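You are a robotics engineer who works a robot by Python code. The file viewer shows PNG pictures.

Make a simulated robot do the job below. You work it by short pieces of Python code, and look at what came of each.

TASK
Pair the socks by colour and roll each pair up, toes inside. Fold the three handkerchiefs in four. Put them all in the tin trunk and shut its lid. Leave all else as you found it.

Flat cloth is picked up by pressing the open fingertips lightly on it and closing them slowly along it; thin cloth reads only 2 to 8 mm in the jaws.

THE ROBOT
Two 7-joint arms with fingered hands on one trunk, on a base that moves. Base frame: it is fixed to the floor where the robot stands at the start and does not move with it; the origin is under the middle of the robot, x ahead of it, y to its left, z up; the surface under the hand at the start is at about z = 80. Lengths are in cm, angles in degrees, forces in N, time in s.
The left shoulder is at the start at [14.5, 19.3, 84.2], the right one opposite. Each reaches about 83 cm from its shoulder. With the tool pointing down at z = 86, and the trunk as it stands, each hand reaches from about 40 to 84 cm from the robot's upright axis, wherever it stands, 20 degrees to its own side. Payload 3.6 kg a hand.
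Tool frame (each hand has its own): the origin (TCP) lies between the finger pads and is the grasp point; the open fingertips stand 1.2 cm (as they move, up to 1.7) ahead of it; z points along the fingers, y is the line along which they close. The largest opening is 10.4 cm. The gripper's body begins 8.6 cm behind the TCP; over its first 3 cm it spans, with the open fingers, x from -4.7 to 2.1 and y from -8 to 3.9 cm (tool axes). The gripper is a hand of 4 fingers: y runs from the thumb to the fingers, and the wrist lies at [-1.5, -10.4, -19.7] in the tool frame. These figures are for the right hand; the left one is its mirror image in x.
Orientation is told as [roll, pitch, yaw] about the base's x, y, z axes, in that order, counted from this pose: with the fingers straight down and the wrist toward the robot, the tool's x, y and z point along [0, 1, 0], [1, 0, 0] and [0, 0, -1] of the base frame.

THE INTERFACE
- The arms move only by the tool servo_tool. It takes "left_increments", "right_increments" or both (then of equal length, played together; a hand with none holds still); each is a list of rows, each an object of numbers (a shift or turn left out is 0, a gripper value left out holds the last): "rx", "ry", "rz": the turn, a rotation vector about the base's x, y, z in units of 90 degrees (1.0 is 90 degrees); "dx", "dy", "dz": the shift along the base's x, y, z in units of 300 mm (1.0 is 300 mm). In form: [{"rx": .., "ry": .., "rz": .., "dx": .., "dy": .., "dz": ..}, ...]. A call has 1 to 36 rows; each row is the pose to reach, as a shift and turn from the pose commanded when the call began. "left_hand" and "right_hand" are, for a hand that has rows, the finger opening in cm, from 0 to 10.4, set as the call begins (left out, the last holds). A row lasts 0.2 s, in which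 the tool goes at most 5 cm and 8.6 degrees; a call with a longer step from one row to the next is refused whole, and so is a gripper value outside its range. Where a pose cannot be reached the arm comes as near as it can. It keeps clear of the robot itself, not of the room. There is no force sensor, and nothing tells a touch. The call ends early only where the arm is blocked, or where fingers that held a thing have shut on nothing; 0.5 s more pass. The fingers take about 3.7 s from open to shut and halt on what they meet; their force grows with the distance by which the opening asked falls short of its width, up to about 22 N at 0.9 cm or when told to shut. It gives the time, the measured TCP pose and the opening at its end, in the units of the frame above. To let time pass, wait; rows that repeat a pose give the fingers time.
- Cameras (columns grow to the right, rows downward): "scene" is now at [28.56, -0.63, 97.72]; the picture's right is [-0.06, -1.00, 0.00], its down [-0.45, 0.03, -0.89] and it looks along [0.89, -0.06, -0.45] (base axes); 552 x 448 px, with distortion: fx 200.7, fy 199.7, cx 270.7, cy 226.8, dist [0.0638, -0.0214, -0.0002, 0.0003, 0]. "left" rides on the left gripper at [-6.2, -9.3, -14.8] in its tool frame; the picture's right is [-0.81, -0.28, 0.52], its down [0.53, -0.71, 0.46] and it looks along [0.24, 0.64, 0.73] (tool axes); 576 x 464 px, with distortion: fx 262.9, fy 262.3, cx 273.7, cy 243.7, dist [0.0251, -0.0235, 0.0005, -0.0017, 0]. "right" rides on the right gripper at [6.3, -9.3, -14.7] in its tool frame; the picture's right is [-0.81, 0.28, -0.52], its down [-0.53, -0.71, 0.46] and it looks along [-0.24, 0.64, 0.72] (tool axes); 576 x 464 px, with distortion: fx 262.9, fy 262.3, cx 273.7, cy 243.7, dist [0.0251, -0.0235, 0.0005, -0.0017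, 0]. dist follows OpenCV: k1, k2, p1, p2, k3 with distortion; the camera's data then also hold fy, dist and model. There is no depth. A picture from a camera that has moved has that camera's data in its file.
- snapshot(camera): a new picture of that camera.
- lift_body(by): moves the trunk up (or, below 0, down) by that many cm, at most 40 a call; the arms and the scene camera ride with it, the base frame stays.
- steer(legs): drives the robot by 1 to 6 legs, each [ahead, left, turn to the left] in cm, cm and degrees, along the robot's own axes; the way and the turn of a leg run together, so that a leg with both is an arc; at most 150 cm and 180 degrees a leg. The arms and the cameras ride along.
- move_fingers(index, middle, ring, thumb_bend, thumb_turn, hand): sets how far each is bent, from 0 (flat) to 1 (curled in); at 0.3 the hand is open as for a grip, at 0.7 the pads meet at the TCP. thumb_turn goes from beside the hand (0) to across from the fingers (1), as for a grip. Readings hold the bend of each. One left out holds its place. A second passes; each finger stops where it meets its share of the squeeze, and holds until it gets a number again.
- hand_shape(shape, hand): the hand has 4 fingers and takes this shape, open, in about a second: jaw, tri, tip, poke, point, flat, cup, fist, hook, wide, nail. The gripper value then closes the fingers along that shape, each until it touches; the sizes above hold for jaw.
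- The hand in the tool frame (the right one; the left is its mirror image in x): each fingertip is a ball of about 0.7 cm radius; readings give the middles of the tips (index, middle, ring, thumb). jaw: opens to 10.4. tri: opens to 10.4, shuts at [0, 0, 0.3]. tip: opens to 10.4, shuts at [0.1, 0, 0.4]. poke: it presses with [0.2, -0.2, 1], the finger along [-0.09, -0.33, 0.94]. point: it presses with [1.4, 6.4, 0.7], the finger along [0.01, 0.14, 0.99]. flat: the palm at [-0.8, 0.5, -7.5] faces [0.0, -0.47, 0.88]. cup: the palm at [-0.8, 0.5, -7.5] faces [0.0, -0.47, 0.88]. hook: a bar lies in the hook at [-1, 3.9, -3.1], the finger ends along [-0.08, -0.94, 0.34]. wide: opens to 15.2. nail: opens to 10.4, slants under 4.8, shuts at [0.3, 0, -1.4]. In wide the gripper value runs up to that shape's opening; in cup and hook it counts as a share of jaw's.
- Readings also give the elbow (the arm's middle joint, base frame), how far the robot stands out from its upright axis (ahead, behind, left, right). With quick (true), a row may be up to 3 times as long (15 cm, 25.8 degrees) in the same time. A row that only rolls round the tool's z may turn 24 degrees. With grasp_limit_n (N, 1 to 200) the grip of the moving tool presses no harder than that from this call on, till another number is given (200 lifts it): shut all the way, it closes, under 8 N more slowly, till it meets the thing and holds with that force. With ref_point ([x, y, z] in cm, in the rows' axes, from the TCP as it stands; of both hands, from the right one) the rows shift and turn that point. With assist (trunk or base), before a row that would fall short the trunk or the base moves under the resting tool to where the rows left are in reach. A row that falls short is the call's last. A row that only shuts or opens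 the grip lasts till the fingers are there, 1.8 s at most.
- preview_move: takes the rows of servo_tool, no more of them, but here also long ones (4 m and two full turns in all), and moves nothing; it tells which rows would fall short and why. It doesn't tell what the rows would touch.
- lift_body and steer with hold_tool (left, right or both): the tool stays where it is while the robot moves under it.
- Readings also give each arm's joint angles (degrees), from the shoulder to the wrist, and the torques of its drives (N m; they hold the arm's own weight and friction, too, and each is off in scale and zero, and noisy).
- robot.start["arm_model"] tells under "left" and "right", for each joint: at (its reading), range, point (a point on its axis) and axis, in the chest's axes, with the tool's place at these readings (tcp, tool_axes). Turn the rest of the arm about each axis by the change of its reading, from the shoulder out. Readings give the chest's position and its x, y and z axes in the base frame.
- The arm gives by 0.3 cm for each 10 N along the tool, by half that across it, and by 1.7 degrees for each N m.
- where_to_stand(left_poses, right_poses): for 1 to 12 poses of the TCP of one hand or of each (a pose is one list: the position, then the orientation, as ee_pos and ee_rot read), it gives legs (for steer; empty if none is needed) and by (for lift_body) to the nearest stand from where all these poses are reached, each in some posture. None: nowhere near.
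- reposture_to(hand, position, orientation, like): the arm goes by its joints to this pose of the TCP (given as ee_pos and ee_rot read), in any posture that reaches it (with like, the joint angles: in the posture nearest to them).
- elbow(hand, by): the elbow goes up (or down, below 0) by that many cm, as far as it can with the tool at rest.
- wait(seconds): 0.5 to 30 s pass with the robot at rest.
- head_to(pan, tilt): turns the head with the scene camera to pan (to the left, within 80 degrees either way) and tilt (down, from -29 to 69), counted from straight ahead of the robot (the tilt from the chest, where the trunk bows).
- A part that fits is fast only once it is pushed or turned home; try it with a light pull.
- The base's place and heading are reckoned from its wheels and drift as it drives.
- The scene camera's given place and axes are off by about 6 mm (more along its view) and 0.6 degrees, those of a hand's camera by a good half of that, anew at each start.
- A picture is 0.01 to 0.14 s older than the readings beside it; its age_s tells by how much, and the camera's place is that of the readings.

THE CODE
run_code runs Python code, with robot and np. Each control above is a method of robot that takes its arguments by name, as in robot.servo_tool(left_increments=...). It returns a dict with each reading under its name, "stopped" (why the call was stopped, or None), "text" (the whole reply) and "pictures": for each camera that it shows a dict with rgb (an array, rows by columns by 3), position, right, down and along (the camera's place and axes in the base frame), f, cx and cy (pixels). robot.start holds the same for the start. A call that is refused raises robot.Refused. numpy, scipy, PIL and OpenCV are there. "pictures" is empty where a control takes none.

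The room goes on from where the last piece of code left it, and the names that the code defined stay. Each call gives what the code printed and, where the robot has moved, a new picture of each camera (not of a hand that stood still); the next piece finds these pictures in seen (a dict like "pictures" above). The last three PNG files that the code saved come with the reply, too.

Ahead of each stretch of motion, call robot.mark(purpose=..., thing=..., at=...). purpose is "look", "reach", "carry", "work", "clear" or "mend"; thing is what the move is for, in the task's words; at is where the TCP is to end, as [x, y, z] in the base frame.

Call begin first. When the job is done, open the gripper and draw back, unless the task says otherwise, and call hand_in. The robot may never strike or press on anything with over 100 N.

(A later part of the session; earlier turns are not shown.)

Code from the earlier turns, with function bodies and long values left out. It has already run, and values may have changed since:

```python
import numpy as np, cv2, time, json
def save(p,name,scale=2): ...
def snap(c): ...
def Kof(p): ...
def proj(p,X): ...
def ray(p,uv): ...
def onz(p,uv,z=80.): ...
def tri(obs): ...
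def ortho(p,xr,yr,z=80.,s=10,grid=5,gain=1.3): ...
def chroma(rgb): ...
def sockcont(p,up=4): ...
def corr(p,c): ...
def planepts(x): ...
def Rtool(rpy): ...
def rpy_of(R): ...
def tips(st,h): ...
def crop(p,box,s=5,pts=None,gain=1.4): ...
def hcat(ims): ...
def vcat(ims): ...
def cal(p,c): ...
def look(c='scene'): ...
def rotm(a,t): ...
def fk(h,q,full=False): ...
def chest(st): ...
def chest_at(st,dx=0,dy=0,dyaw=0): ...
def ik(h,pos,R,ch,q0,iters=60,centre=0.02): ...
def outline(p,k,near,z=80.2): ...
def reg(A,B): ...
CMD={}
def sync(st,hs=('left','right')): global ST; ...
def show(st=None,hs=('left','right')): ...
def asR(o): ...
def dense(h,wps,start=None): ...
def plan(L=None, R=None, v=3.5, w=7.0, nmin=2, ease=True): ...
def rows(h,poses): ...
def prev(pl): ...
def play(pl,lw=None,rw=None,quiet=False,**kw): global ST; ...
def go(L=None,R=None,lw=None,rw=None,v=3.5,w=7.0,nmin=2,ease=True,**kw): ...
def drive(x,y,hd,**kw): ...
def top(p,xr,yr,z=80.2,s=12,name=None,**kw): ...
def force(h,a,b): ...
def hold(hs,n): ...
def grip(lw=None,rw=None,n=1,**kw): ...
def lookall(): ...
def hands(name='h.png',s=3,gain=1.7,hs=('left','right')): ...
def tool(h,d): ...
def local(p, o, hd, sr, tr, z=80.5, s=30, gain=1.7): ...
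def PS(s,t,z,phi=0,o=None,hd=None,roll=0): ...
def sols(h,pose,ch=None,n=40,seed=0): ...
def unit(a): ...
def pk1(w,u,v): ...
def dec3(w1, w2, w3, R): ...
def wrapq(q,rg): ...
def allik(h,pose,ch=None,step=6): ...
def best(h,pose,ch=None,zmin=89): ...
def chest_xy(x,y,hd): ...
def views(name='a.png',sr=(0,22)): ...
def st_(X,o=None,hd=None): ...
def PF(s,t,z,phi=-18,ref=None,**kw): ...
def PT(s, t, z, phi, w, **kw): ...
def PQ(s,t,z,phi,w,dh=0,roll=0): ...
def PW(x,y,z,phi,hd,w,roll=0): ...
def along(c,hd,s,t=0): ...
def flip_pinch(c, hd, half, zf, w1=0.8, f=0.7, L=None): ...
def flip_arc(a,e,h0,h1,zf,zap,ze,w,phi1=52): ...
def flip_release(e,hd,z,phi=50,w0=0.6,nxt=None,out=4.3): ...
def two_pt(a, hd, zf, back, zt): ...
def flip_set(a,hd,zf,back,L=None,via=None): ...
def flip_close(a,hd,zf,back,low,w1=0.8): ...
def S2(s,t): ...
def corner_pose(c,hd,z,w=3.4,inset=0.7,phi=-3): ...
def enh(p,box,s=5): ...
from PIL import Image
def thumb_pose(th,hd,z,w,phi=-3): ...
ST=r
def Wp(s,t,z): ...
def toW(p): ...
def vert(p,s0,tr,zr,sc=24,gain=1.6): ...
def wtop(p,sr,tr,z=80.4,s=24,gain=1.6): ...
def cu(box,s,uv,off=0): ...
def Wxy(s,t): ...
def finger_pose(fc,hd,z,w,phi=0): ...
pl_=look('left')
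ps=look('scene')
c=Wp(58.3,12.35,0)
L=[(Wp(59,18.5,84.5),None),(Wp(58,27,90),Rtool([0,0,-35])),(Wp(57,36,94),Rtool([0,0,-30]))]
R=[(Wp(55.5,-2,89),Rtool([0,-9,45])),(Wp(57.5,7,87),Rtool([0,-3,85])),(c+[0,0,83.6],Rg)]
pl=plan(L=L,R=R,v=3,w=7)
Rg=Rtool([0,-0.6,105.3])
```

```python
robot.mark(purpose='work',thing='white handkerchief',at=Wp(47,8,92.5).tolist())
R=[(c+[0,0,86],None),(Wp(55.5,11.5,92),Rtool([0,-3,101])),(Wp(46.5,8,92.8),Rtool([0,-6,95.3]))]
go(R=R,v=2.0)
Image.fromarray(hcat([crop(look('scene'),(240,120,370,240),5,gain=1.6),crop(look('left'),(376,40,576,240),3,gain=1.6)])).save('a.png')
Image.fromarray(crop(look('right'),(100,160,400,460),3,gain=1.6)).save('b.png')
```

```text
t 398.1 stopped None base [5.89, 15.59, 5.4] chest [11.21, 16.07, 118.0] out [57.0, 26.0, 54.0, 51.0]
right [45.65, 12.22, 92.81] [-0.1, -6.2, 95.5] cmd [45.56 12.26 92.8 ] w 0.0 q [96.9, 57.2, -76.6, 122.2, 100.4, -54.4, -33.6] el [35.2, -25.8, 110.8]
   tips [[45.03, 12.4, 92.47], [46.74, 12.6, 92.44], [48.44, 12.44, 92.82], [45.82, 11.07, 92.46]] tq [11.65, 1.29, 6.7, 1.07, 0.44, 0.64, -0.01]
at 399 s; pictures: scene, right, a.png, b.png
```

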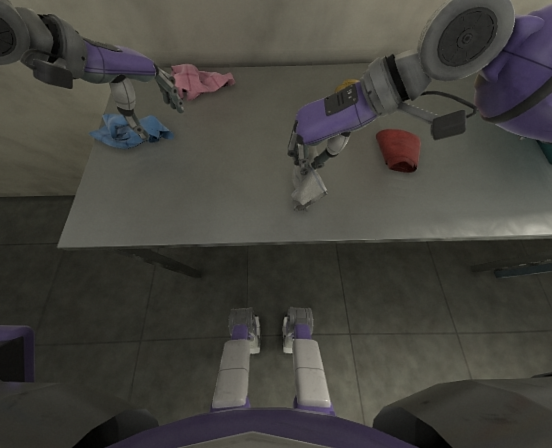

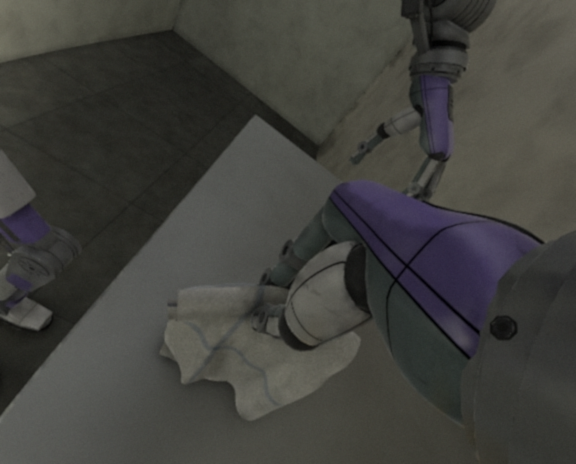

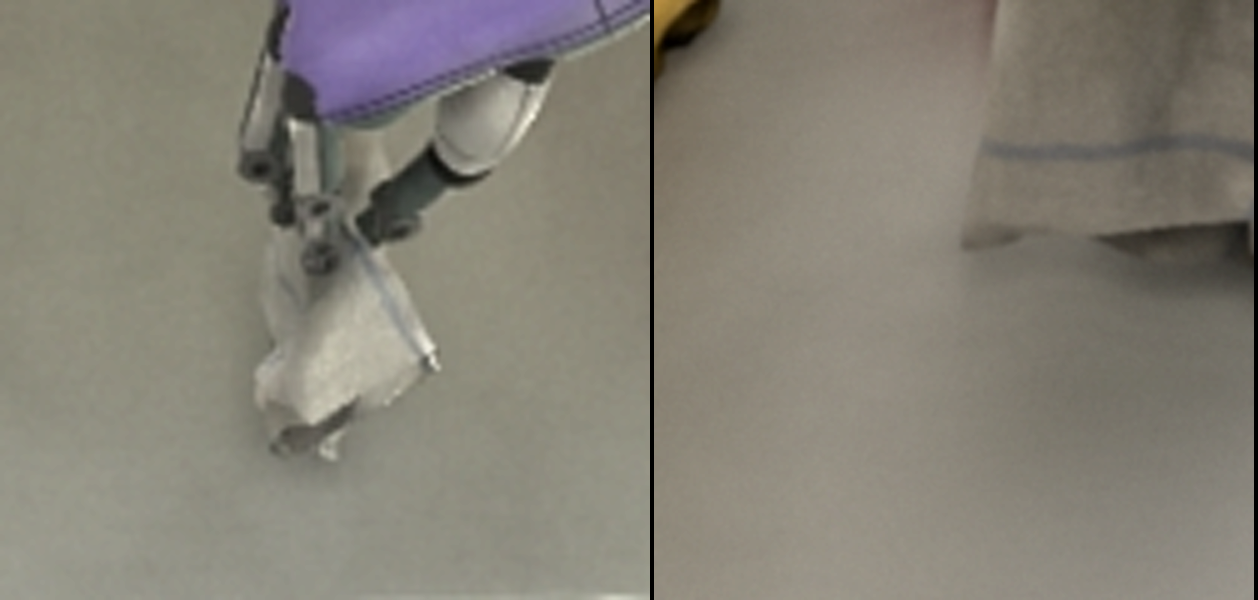

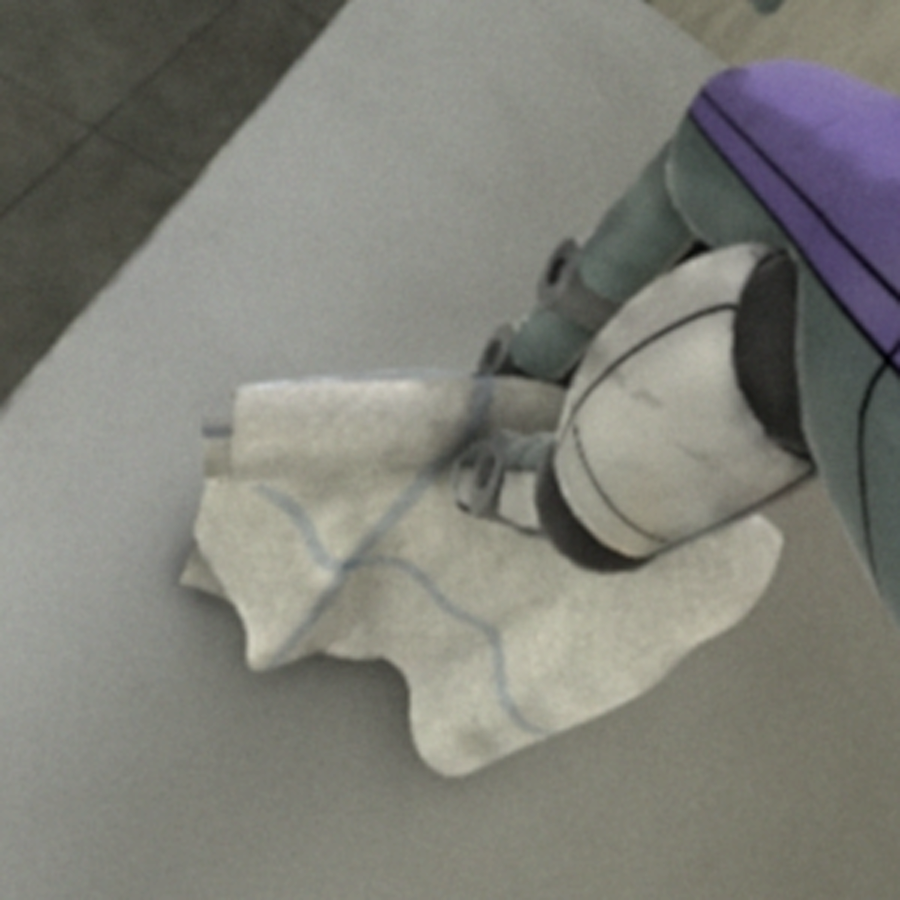

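```python
Y=95.3
R=[(Wp(46.5,4.5,90),Rtool([0,-14,Y])),(Wp(46.5,0,86.3),Rtool([0,-26,Y])),(Wp(46.5,-5.5,83.0),Rtool([0,-38,Y]))]
pl=plan(R=R,v=1.6,w=5)
if prev(pl):
    robot.mark(purpose='work',thing='white handkerchief',at=R[-1][0].tolist())
    play(pl)
Image.fromarray(hcat([crop(look('scene'),(280,160,410,250),5,gain=1.6),crop(look('right'),(120,180,400,440),2.2,gain=1.6)])).save('a.png')
```

```text
13 rows: every row is in reach
right fingertips at the last pose, as now bent (base frame): [[46.2, -0.8, 82.8], [47.9, -0.7, 82.8], [49.7, -1.0, 82.9], [46.9, -1.9, 82.1]]
t 402.0 stopped None base [5.89, 15.59, 5.4] chest [11.22, 16.1, 118.03] out [57.0, 26.0, 54.0, 54.0]
right [46.93, -1.18, 82.99] [-0.1, -38.1, 95.2] cmd [46.81 -1.18 83.  ] w 0.0 q [58.9, 67.0, -59.6, 88.1, 153.5, -65.9, -111.7] el [26.0, -29.7, 105.4]
   tips [[46.3, -0.86, 82.83], [48.01, -0.65, 82.82], [49.72, -0.97, 82.97], [47.06, -1.97, 82.08]] tq [10.01, 8.26, 5.57, 2.55, 0.83, -0.37, 0.08]
at 402 s; pictures: scene, right, a.png
```

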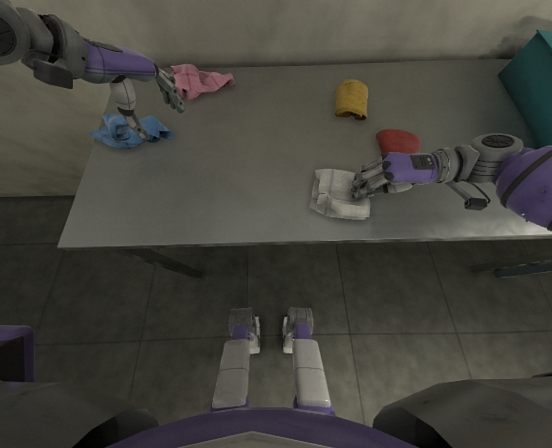

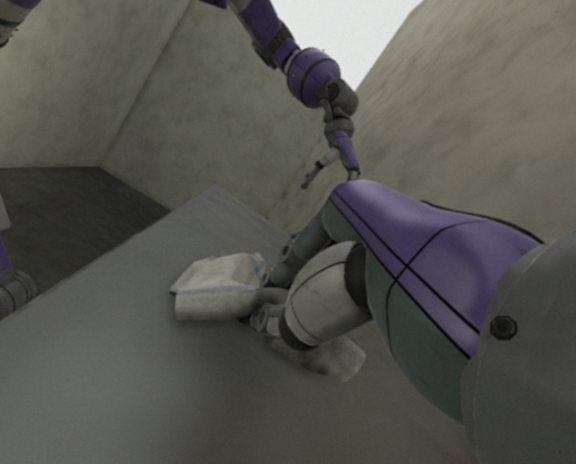

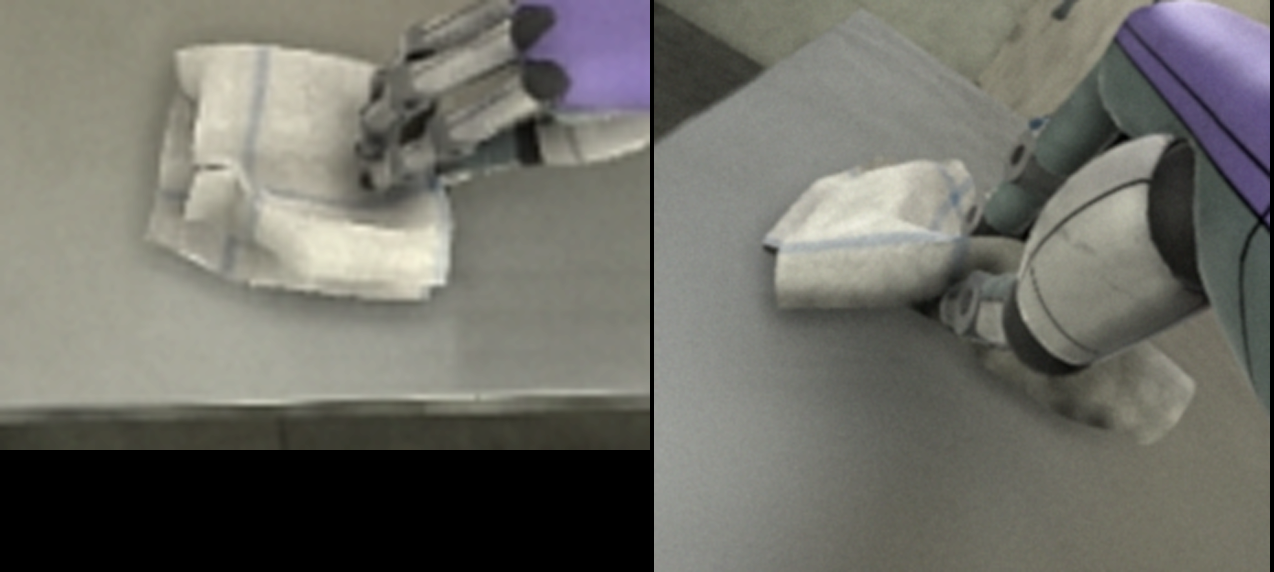

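```python
robot.mark(purpose='clear',thing='white handkerchief',at=Wp(46.5,-12,90).tolist())
go(R=[(Wp(46.5,-5.5,83.25),None)],rw=3.0,nmin=6,ease=False,grasp_limit_n=200,quiet=True)
go(R=[(Wp(46.5,-9.2,83.4),None),(Wp(46.5,-11,86),Rtool([0,-30,Y])),(Wp(47,-11,92),Rtool([0,-15,80]))],v=2.0)
Image.fromarray(hcat([crop(look('scene'),(280,160,410,250),5,gain=1.6),crop(look('right'),(120,180,400,440),2.2,gain=1.6)])).save('a.png')
Image.fromarray(wtop(look('scene'),(32,60),(-16,12),z=81,s=24)).save('b.png')
```

```text
t 406.1 stopped None base [5.89, 15.59, 5.4] chest [11.22, 16.1, 118.09] out [57.0, 26.0, 54.0, 57.0]
right [47.95, -6.62, 91.98] [0.1, -14.8, 80.1] cmd [47.82 -6.61 92.  ] w 3.07 q [64.9, 87.2, -52.0, 112.4, 132.9, -50.7, -73.8] el [21.3, -33.5, 115.2]
   tips [[47.74, -4.27, 92.17], [49.38, -4.61, 92.2], [51.11, -4.9, 92.6], [47.63, -8.71, 91.1]] tq [7.35, 8.25, 6.68, 0.8, 0.74, 0.09, -0.01]
at 406 s; pictures: scene, right, a.png, b.png
```

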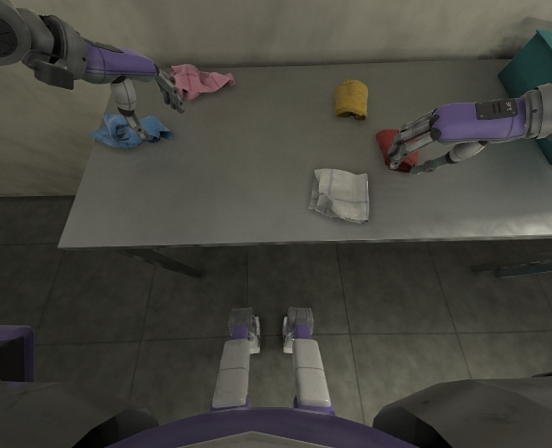

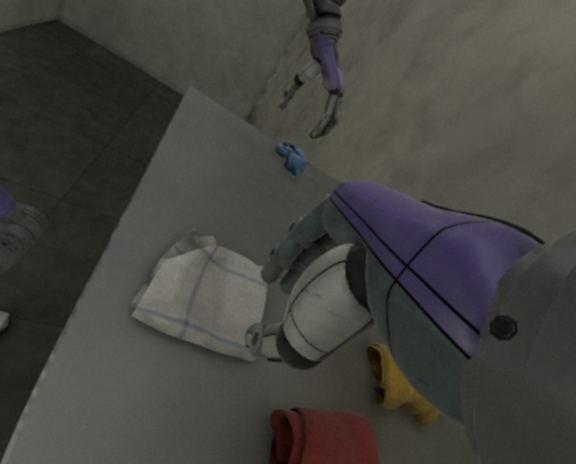

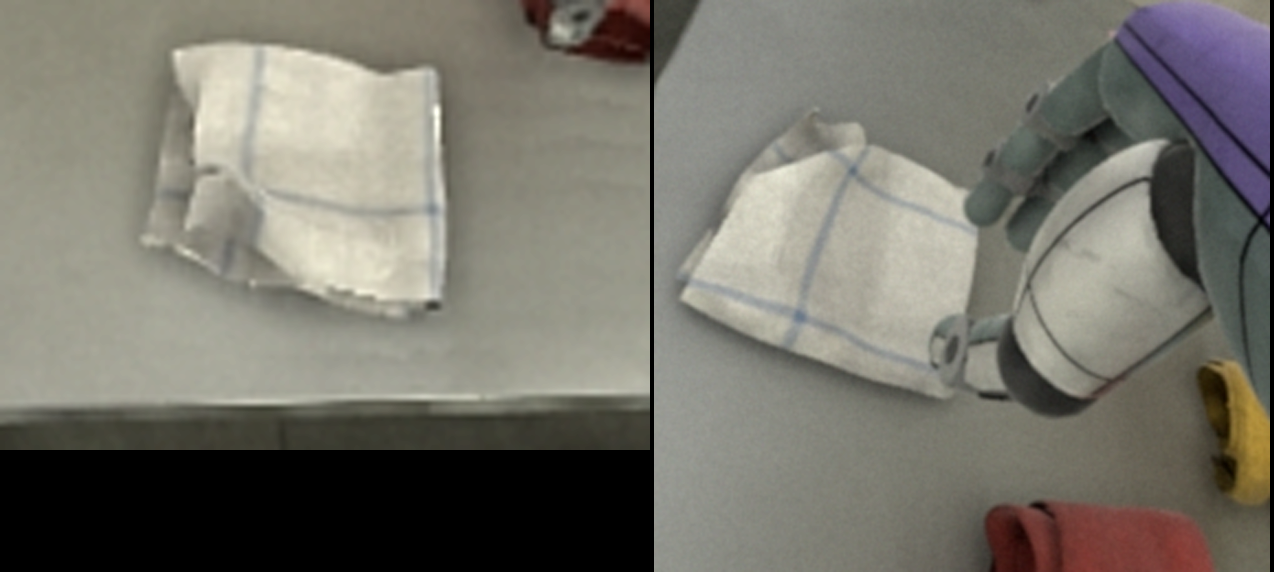

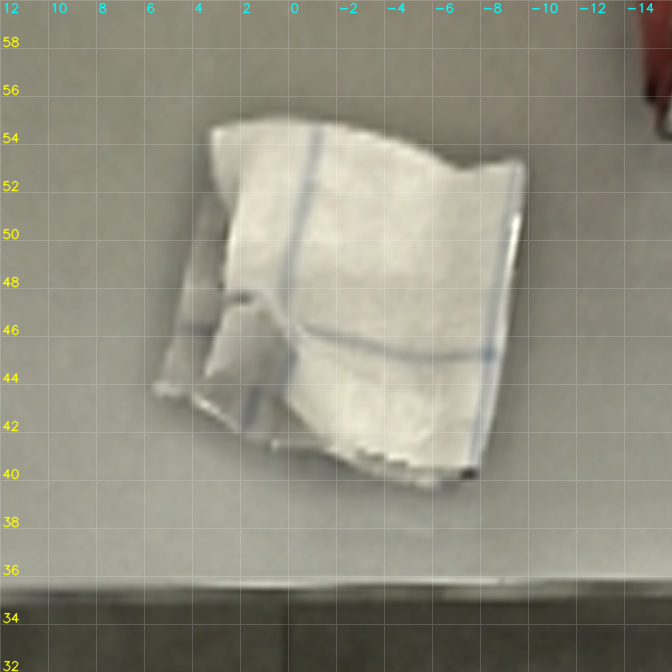

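```python
ps=look('scene');pl_=look('left')
Image.fromarray(hcat([crop(ps,(85,100,185,160),7,gain=1.8),crop(pl_,(130,324,290,464),4,gain=1.8)])).save('a.png')
Image.fromarray(hcat([wtop(ps,(54,78),(38,66),z=81,s=24),wtop(pl_,(54,78),(38,66),z=81,s=24)])).save('b.png')
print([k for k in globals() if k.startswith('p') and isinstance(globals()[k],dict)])
```

```text
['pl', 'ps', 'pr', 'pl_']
at 406 s; pictures: a.png, b.png
```

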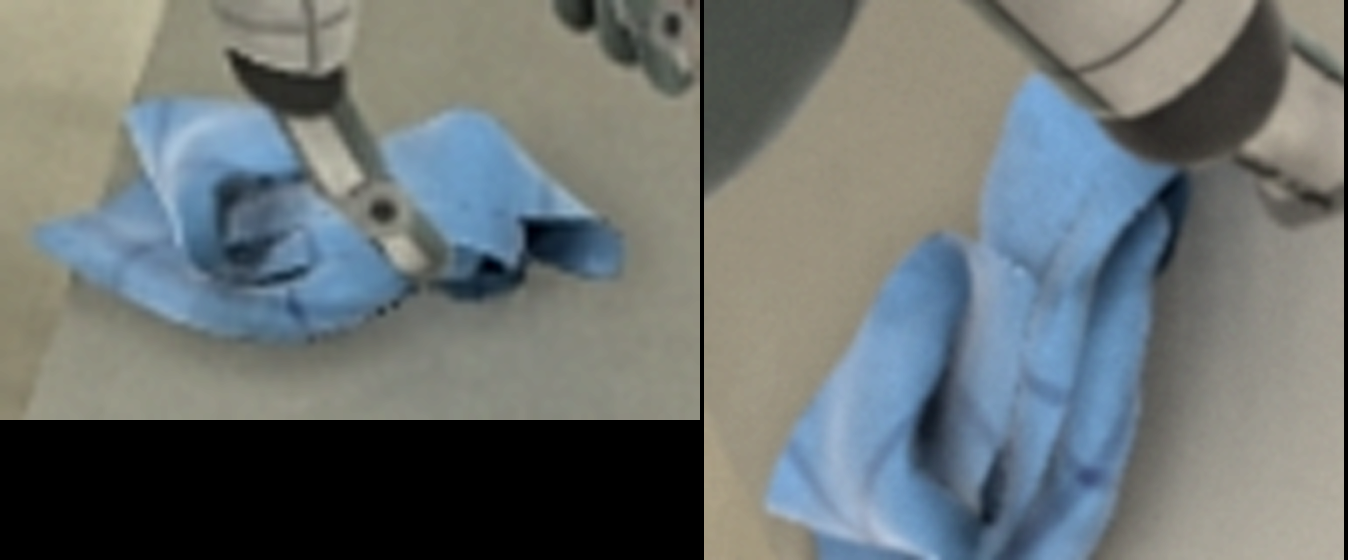

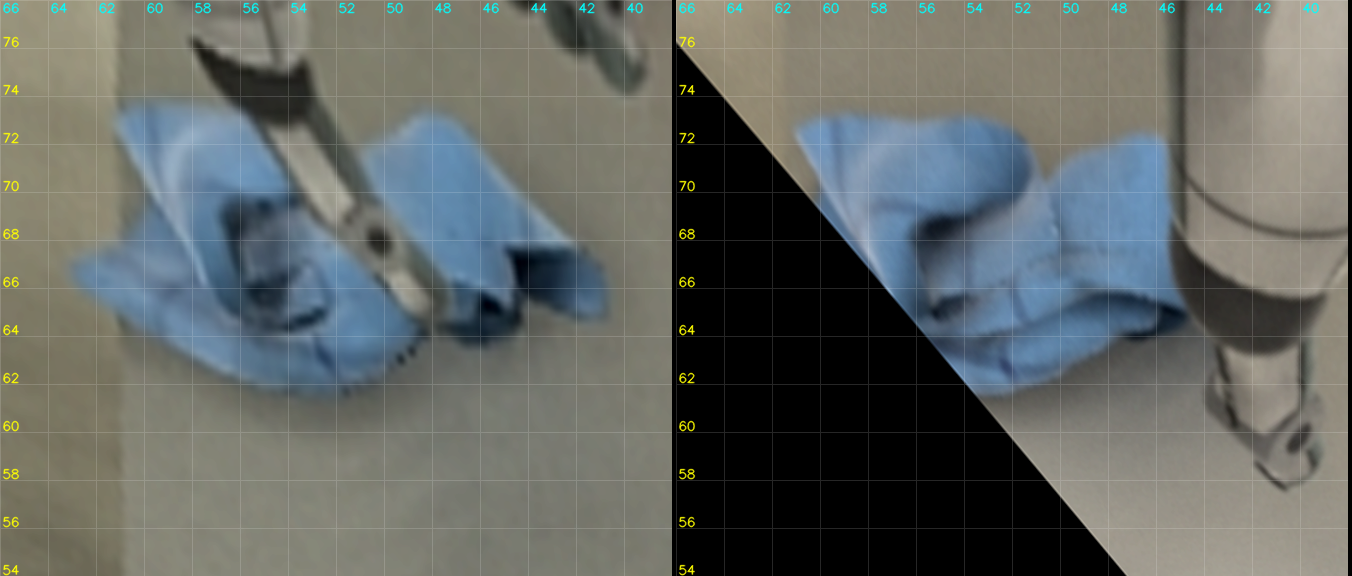

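```python
pr=look('right')
print('wall base',toW(onz(pr,[[20,19],[59,21],[100,42],[175,88]],0)).round(0))
print('table edge',toW(onz(pr,[[191,87],[250,124]],80)).round(1), toW(onz(ps,[[59,246],[118,67],[80,183]],80)).round(1))
X,e=tri([(ps,cu((85,100),7,(122,115))),(pl_,cu((130,324),4,(767,508),704))]);print('far corner',toW(X).round(1),e)
for bs_,bt in [(8,36),(10,36),(12,38)]:
    b=Wp(bs_,bt,0);ch=chest_xy(b[0],b[1],5.3)
    for yaw,ph in[(-85,-35),(-70,-35),(-55,-35)]:
        r_=best('left',(Wp(66.5,60.5,81.5),Rtool([0,ph,yaw])),ch)
        print(bs_,bt,yaw,ph,None if r_ is None else (r_[0].round(0).tolist(),r_[1].round(0).tolist(),round(r_[2])))
```

```text
wall base [[-94. 248.   0.]
 [-84. 287.   0.]
 [-54. 295.   0.]
 [ 17. 297.   0.]]
table edge [[36.  60.4 80. ]
 [54.3 61.8 80. ]] [[35.4 61.3 80. ]
 [94.8 62.8 80. ]
 [51.6 61.8 80. ]]
far corner [70.9 59.6 82.6] [0.02 0.02]
8 36 -85 -35 None
8 36 -70 -35 ([77.0, 34.0, -37.0, 29.0, 124.0, -85.0, -105.0], [30.0, 74.0, 102.0], 30)
8 36 -55 -35 ([56.0, 36.0, -14.0, 60.0, 110.0, -67.0, -87.0], [23.0, 76.0, 96.0], 48)
10 36 -85 -35 None
10 36 -70 -35 ([70.0, 39.0, -36.0, 43.0, 126.0, -80.0, -101.0], [29.0, 77.0, 100.0], 35)
10 36 -55 -35 ([51.0, 38.0, -12.0, 66.0, 111.0, -66.0, -85.0], [23.0, 76.0, 95.0], 49)
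12 38 -85 -35 ([84.0, 34.0, -61.0, 26.0, 139.0, -94.0, -114.0], [36.0, 76.0, 103.0], 21)
12 38 -70 -35 ([61.0, 40.0, -26.0, 57.0, 120.0, -77.0, -94.0], [28.0, 79.0, 98.0], 38)
12 38 -55 -35 ([45.0, 40.0, -13.0, 76.0, 112.0, -61.0, -82.0], [22.0, 79.0, 95.0], 52)
at 406 s; pictures: none, as the robot has not moved
```

```python
robot.mark(purpose='reach',thing='blue handkerchief',at=Wp(66,61,82).tolist())
b=Wp(10,37,0);drive(b[0],b[1],5.3)
go(L=[(Wp(63.5,63,87.5),Rtool([0,-30,-62]))],lw=4.0,v=2.5)
ps=look('scene');pl_=look('left')
Image.fromarray(hcat([crop(ps,(160,90,280,180),6,gain=1.8),crop(pl_,(200,200,440,420),2.6,gain=1.8)])).save('a.png')
```

```text
t 409.0 stopped None base [6.95, 37.47, 5.1] chest [11.97, 38.05, 118.09] out [57.0, 26.0, 54.0, 57.0]
left [54.17, 63.15, 93.97] [0.2, 0.1, -29.9] cmd [54.17 63.15 93.97] w 7.53 q [137.9, 67.2, -120.6, 117.4, 79.3, -40.3, 19.4] el [23.3, 86.3, 120.7]
   tips [[57.64, 60.37, 93.69], [58.6, 61.86, 93.58], [59.39, 63.24, 93.89], [50.25, 65.4, 93.7]] tq [8.58, -2.46, 7.54, -0.54, -0.11, 0.45, 0.04]
right [48.74, 15.39, 91.96] [0.1, -14.9, 80.3] cmd [48.74 15.39 91.96] w 3.07 q [64.8, 87.2, -52.0, 112.3, 133.1, -50.7, -74.1] el [22.1, -11.6, 115.2]
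   tips [[48.52, 17.74, 92.15], [50.16, 17.41, 92.19], [51.9, 17.12, 92.58], [48.42, 13.3, 91.08]] tq [7.39, 8.9, 6.56, 0.85, 0.61, 0.19, 0.06]
t 411.1 stopped None base [6.95, 37.49, 5.1] chest [11.96, 38.05, 118.18] out [58.0, 26.0, 55.0, 57.0]
left [57.38, 68.57, 87.5] [0.0, -30.1, -62.0] cmd [57.41 68.6  87.5 ] w 4.0 q [88.0, 65.9, -81.4, 76.5, 159.2, -51.9, -99.3] el [22.9, 85.8, 110.0]
   tips [[58.12, 66.0, 88.58], [59.49, 66.9, 88.49], [60.92, 67.74, 88.96], [56.37, 70.47, 85.92]] tq [9.48, 5.32, 6.34, 0.03, 1.0, -0.23, 0.06]
at 411 s; pictures: scene, right, left, a.png
```

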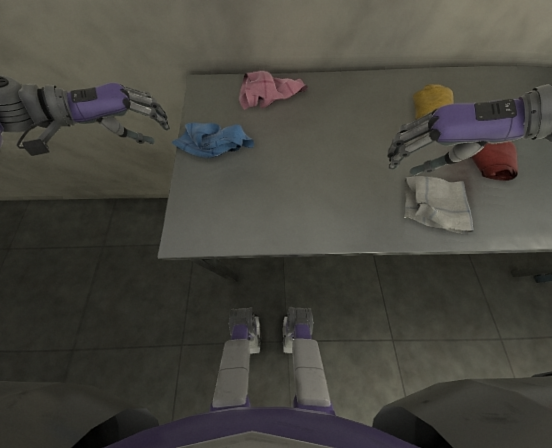

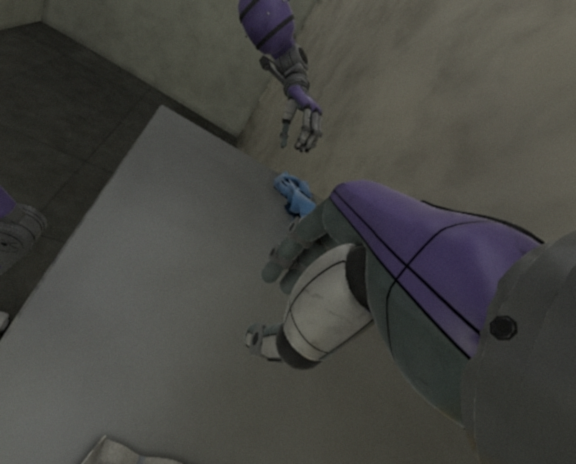

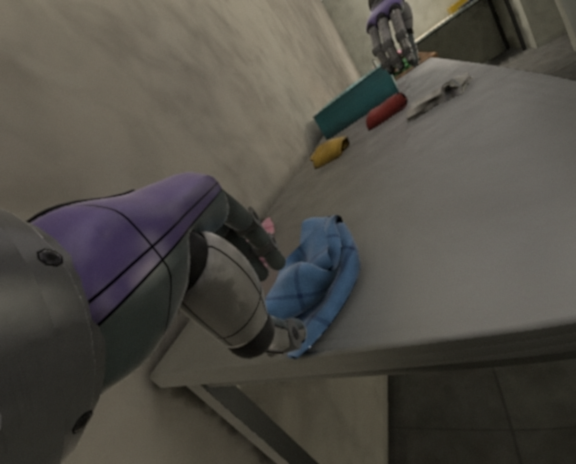

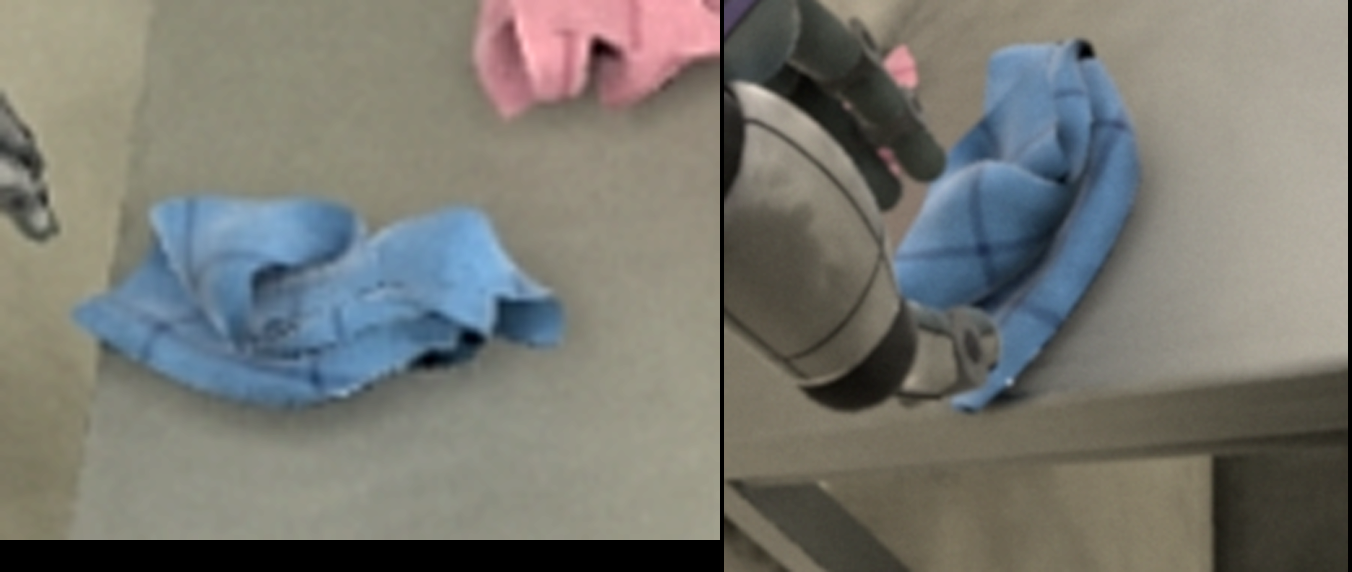

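```python
X,e=tri([(ps,cu((160,90),6,(74,317))),(pl_,cu((200,200),2.6,(972,411),724))]);print('tip',toW(X).round(1),e)
X,e=tri([(ps,cu((160,90),6,(143,360))),(pl_,cu((200,200),2.6,(1062,320),724))]);print('line end',toW(X).round(1),e)
print('edge',toW(onz(pl_,[cu((200,200),2.6,u,724) for u in[(1060,398),(1340,360),(800,425)]],80)).round(1))
Image.fromarray(hcat([wtop(ps,(58,76),(48,66),z=80.8,s=36,gain=2),crop(pl_,(260,280,350,370),7,gain=2)])).save('a.png')
```

```text
tip [66.6 62.9 80.8] [0.01 0.01]
line end [64.1 59.5 80.7] [0.14 0.14]
edge [[64.  62.1 80. ]
 [56.  61.9 80. ]
 [76.8 61.9 80. ]]
at 411 s; pictures: a.png
```

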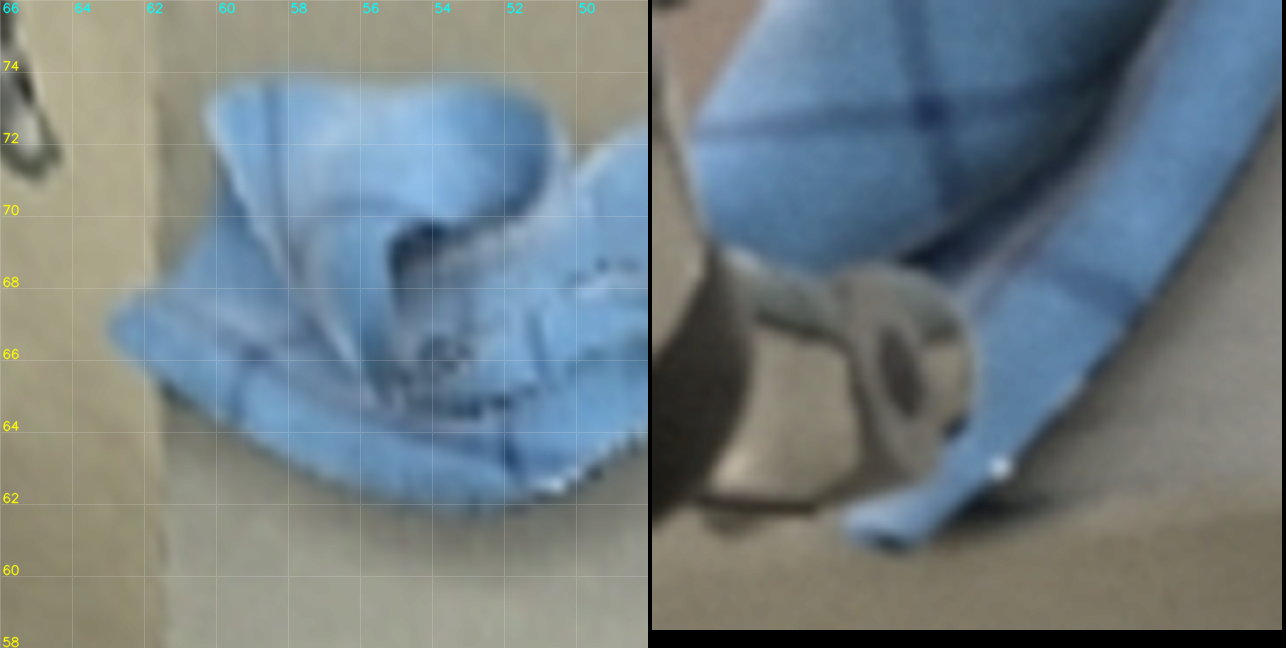

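```python
Image.fromarray(hcat([crop(ps,(175,115,230,160),12,gain=2),crop(pl_,(250,245,350,335),6,gain=2)])).save('a.png')
for nm,a,b in [('cross',(188,270),(985,265)),('top',(192,203),(975,170))]:
    X,e=tri([(ps,cu((160,90),6,a)),(pl_,cu((200,200),2.6,b,724))]);print(nm,toW(X).round(1),e)
X,e=tri([(ps,cu((160,90),6,(152,211))),(pl_,cu((200,200),2.6,(896,255),724))]);print('corner',toW(X).round(1),e)
print(proj(pl_,Wp(70.9,59.6,82.6)),proj(ps,Wp(70.9,59.6,82.6)))
```

```text
cross [67.4 57.3 82.2] [0.39 0.39]
top [66.7 55.5 85.7] [0.91 0.91]
corner [69.3 58.4 84.3] [0.12 0.12]
[[261.03851496 321.86146451]] [[183.48330738 124.87673598]]
at 411 s; pictures: a.png
```

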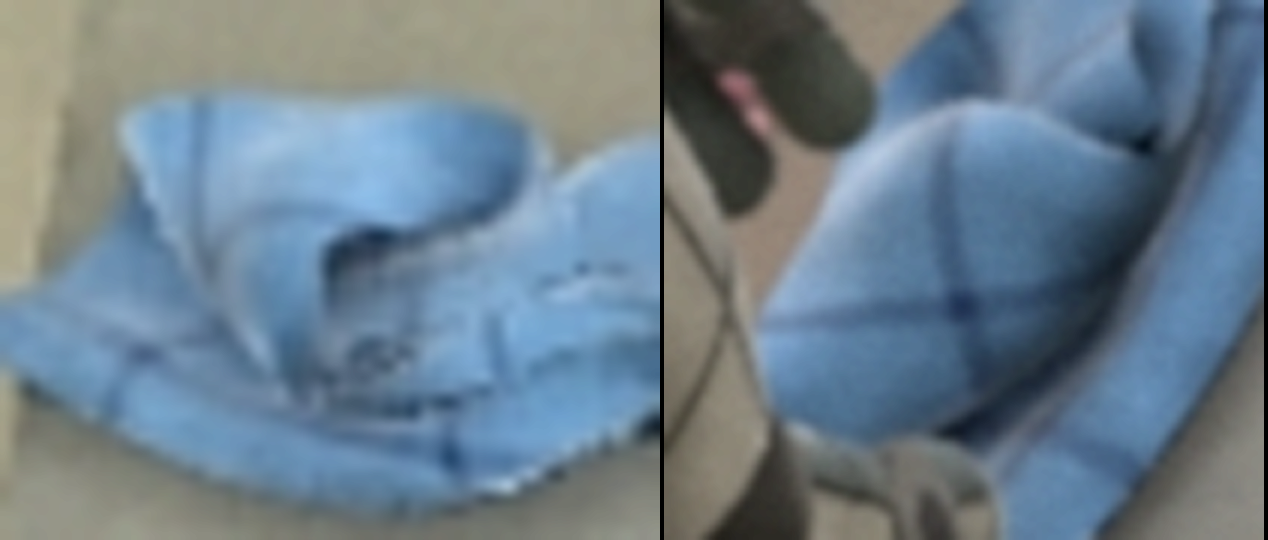

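```python
Rg=Rtool([0,-38,-72])
tipc=Wp(66.2,61.0,81.7);G=tipc-Rg@np.array([0,0,.4])
L=[(G+Wp(-0.6,2.6,1.5),Rg),(G+Wp(-0.25,1.1,0.0),Rg),(G,Rg)]
pl=plan(L=L,v=1.4,w=5)
if prev(pl):
    robot.mark(purpose='reach',thing='blue handkerchief',at=G.tolist())
    play(pl,lw=5.2)
print(toW(tips(ST,'left')).round(1))
ps=look('scene');pl_=look('left')
Image.fromarray(hcat([crop(ps,(140,100,240,180),6,gain=1.8),crop(pl_,(200,200,440,420),2.6,gain=1.8)])).save('a.png')
```

```text
8 rows: every row is in reach
left fingertips at the last pose, as now bent (base frame): [[60.4, 64.6, 83.4], [62.0, 65.1, 83.4], [63.5, 65.8, 83.7], [59.6, 68.9, 80.1]]
t 413.1 stopped None base [6.95, 37.49, 5.1] chest [11.96, 38.04, 118.14] out [60.0, 26.0, 51.0, 57.0]
left [60.21, 67.1, 82.04] [0.2, -37.8, -72.1] cmd [60.21 67.09 82.02] w 5.1 q [76.7, 41.5, -55.0, 38.7, 144.2, -80.8, -108.3] el [30.0, 78.0, 102.0]
   tips [[60.46, 64.19, 83.67], [62.1, 64.73, 83.73], [63.56, 65.48, 84.12], [59.47, 69.43, 79.76]] tq [11.92, 6.05, 4.49, 1.37, 1.4, -0.25, 0.0]
[[66.1 58.3 83.7]
 [67.8 58.7 83.7]
 [69.3 59.3 84.1]
 [65.6 63.6 79.8]]
at 413 s; pictures: scene, left, a.png
```

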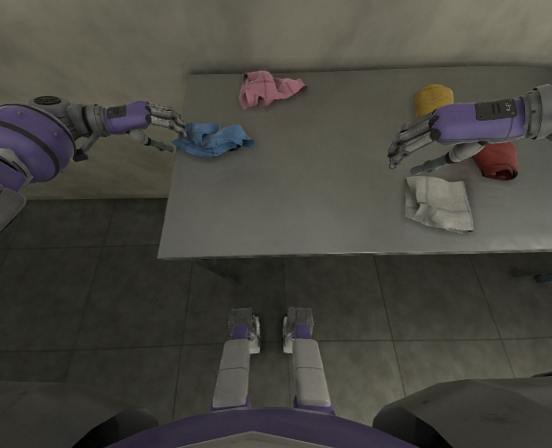

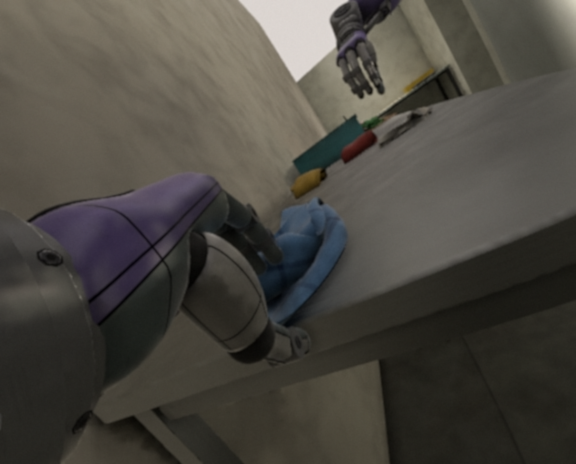

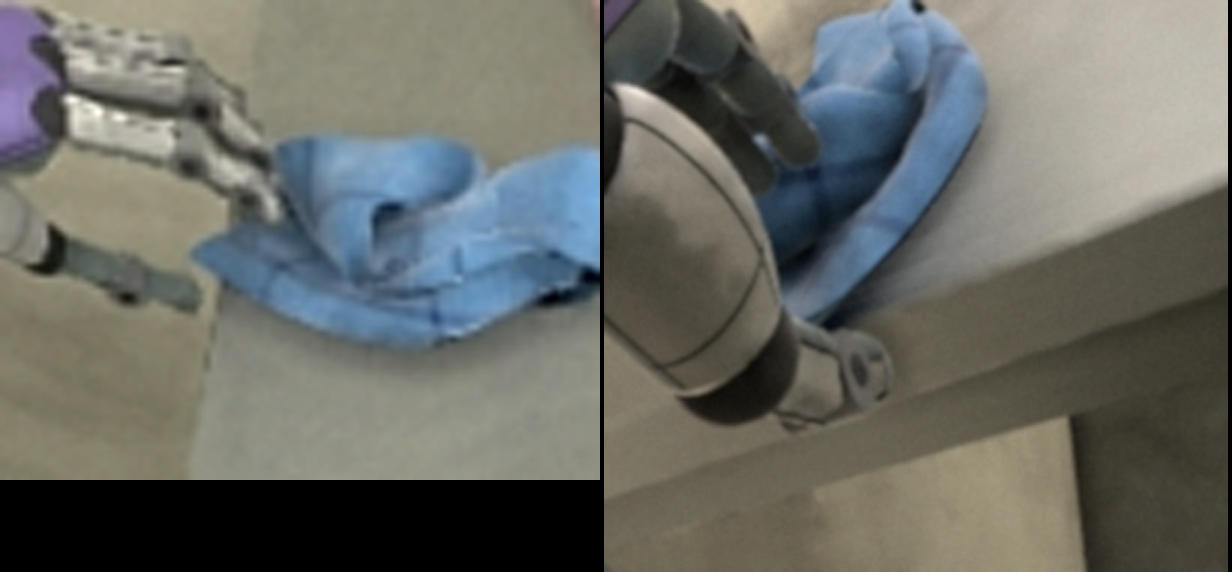

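```python
go(L=[(G+Wp(0.75,0,0),Rg)],nmin=2,quiet=True)
grip(lw=0,n=10,grasp_limit_n=10)
ps=look('scene');pl_=look('left')
Image.fromarray(hcat([crop(ps,(140,100,240,180),6,gain=1.8),crop(pl_,(200,200,440,420),2.6,gain=1.8)])).save('a.png')
```

```text
t 418.2 stopped None base [6.95, 37.49, 5.1] chest [11.95, 38.09, 118.14] out [61.0, 26.0, 51.0, 57.0]
left [60.87, 67.41, 82.01] [0.1, -37.5, -72.0] cmd [60.95 67.16 82.02] w 0.0 q [78.7, 39.3, -55.3, 33.7, 143.3, -82.8, -109.1] el [31.1, 77.2, 102.3]
   tips [[60.29, 67.23, 81.69], [61.95, 67.66, 81.64], [63.37, 68.26, 81.98], [60.46, 68.45, 80.67]] tq [12.5, 2.41, 3.81, 2.19, 2.16, -0.4, 0.04]
at 418 s; pictures: scene, left, a.png
```

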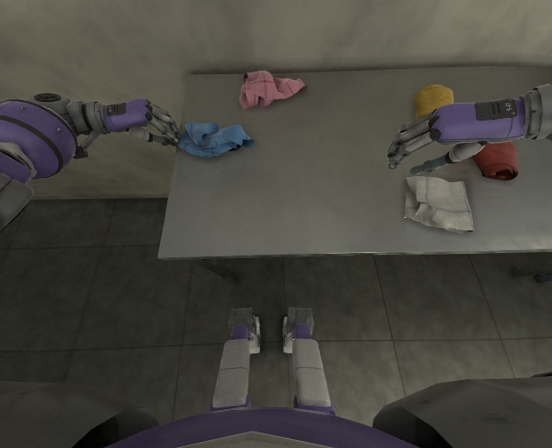

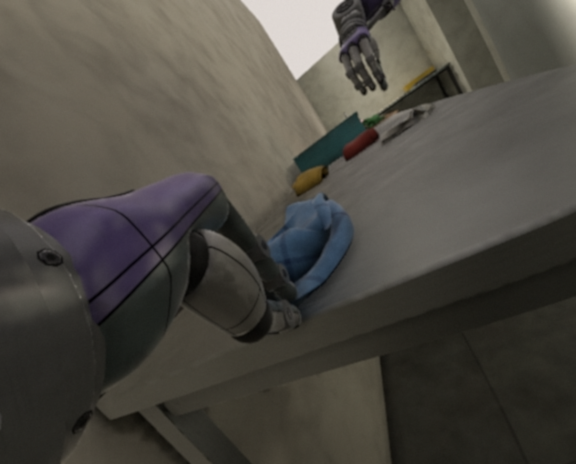

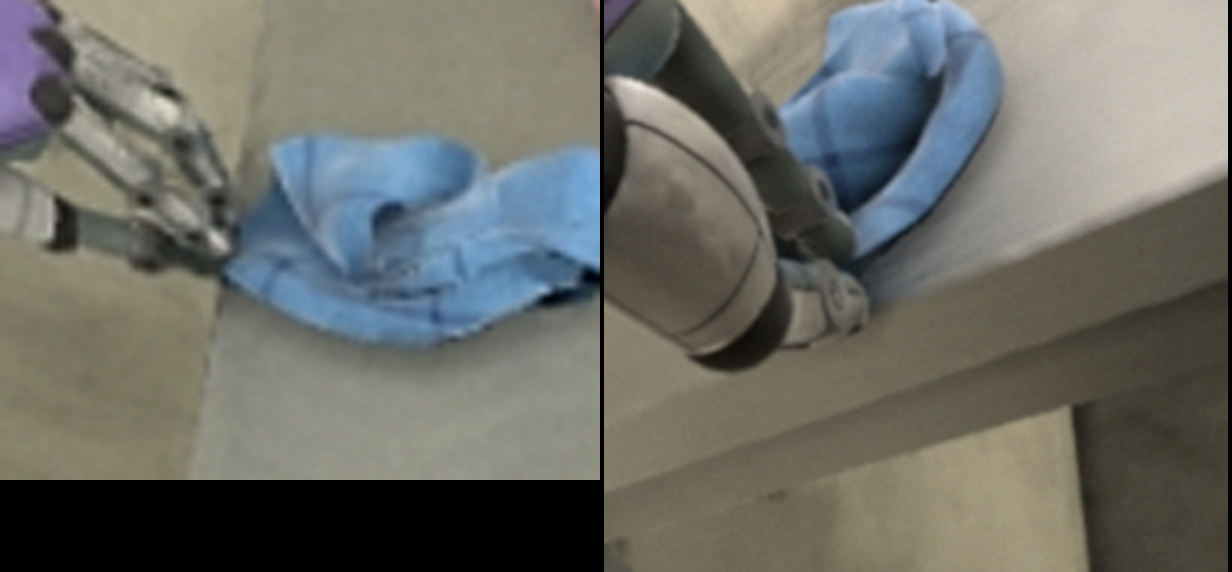

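```python
robot.mark(purpose='work',thing='blue handkerchief',at=Wp(66,58,88).tolist())
p=CMD['left'][0]
go(L=[(p+Wp(0,0.1,1.5),None),(p+Wp(-0.6,-2.0,6),Rtool([0,-32,-68]))],v=1.3)
ps=look('scene');pl_=look('left')
Image.fromarray(hcat([crop(ps,(140,90,260,180),6,gain=1.8),crop(pl_,(200,200,440,420),2.6,gain=1.8)])).save('a.png')
```

```text
t 420.3 stopped None base [6.95, 37.49, 5.1] chest [11.98, 38.05, 118.04] out [60.0, 26.0, 51.0, 57.0]
left [60.54, 65.1, 88.05] [0.0, -32.3, -67.9] cmd [60.54 65.11 88.02] w 0.0 q [74.7, 52.3, -51.4, 67.2, 136.9, -64.5, -88.7] el [26.2, 82.1, 104.1]
   tips [[60.03, 64.85, 87.71], [61.59, 65.46, 87.67], [62.97, 66.13, 88.01], [60.15, 66.04, 86.89]] tq [10.9, 5.52, 5.83, 1.22, 1.09, 0.02, 0.09]
at 420 s; pictures: scene, left, a.png
```

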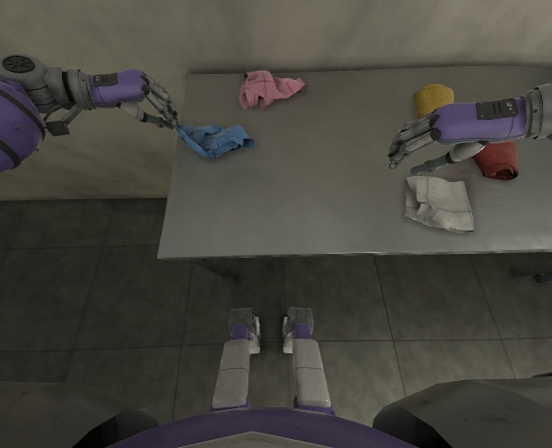

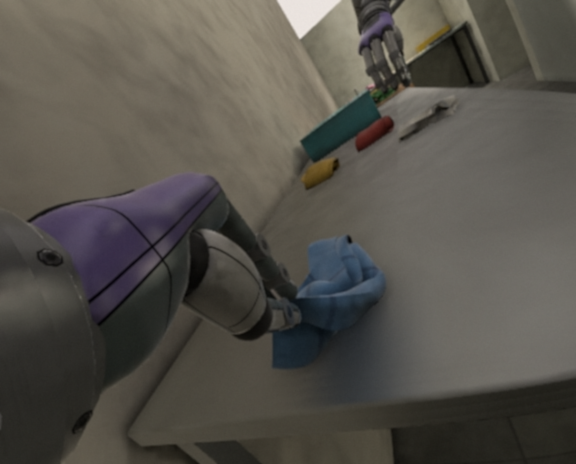

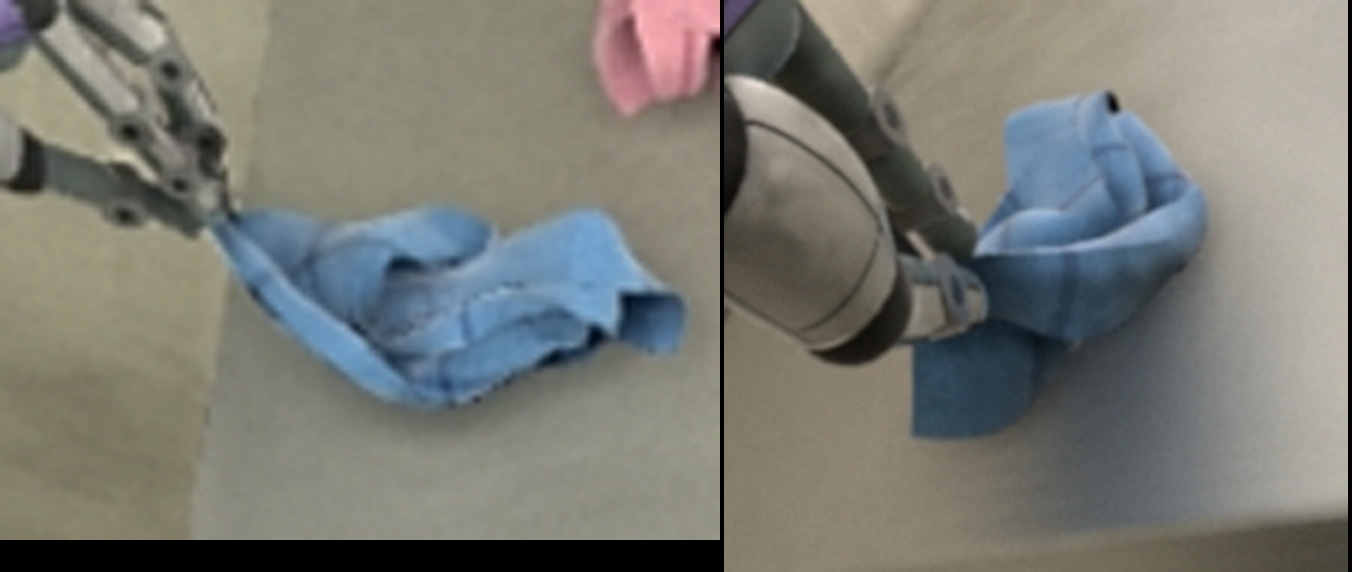

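```python
L=[(Wp(65.5,53,99),Rtool([0,-30,-55])),(Wp(64.5,46,110),Rtool([0,-28,-35])),(Wp(64,39,115),Rtool([0,-25,-15]))]
R=[(Wp(53,13,94.5),Rtool([18,-10,45])),(Wp(57,17,96.5),Rtool([40,-4,5])),(Wp(60,21,97.5),Rtool([58,0,-30]))]
pl=plan(L=L,R=R,v=2.6,w=7)
if prev(pl):
    robot.mark(purpose='work',thing='blue handkerchief',at=L[-1][0].tolist())
    play(pl,rw=4.5)
ps=look('scene');pl_=look('left');pr=look('right')
Image.fromarray(crop(ps,(200,0,400,200),5,gain=1.6)).save('s.png')
Image.fromarray(hcat([crop(pl_,(200,140,576,464),1.8,gain=1.5),crop(pr,(0,140,376,464),1.8,gain=1.5)])).save('b.png')
```

```text
19 rows: every row is in reach
left fingertips at the last pose, as now bent (base frame): [[60.0, 44.1, 114.7], [60.5, 45.8, 114.6], [60.8, 47.3, 115.0], [59.0, 45.0, 114.0]]
right fingertips at the last pose, as now bent (base frame): [[60.0, 25.9, 97.8], [59.5, 25.1, 96.3], [59.0, 24.0, 95.1], [55.9, 27.8, 97.3]]
t 425.1 stopped None base [6.95, 37.49, 5.1] chest [11.97, 38.04, 118.09] out [57.0, 26.0, 44.0, 55.0]
left [60.12, 44.75, 115.04] [0.3, -25.1, -15.3] cmd [ 60.12  44.74 115.  ] w 0.0 q [119.6, 38.9, -68.8, 122.6, 48.3, -78.3, 62.1] el [36.1, 77.19, 119.0]
   tips [[59.97, 44.2, 114.69], [60.42, 45.82, 114.66], [60.77, 47.31, 115.02], [59.01, 45.05, 114.01]] tq [10.29, 0.65, 7.49, -1.11, -1.08, 0.22, 0.07]
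right [57.74, 26.48, 97.43] [58.2, -0.1, -30.1] cmd [57.8  26.45 97.5 ] w 4.33 q [53.9, 69.6, -45.5, 138.7, 8.5, -53.4, 135.7] el [25.6, -8.7, 106.5]
   tips [[60.55, 25.53, 97.73], [60.09, 24.78, 96.24], [59.58, 23.69, 95.03], [55.3, 28.25, 97.25]] tq [8.66, 6.04, 5.64, 3.19, -0.67, 0.29, -0.09]
at 425 s; pictures: scene, right, left, s.png, b.png
```

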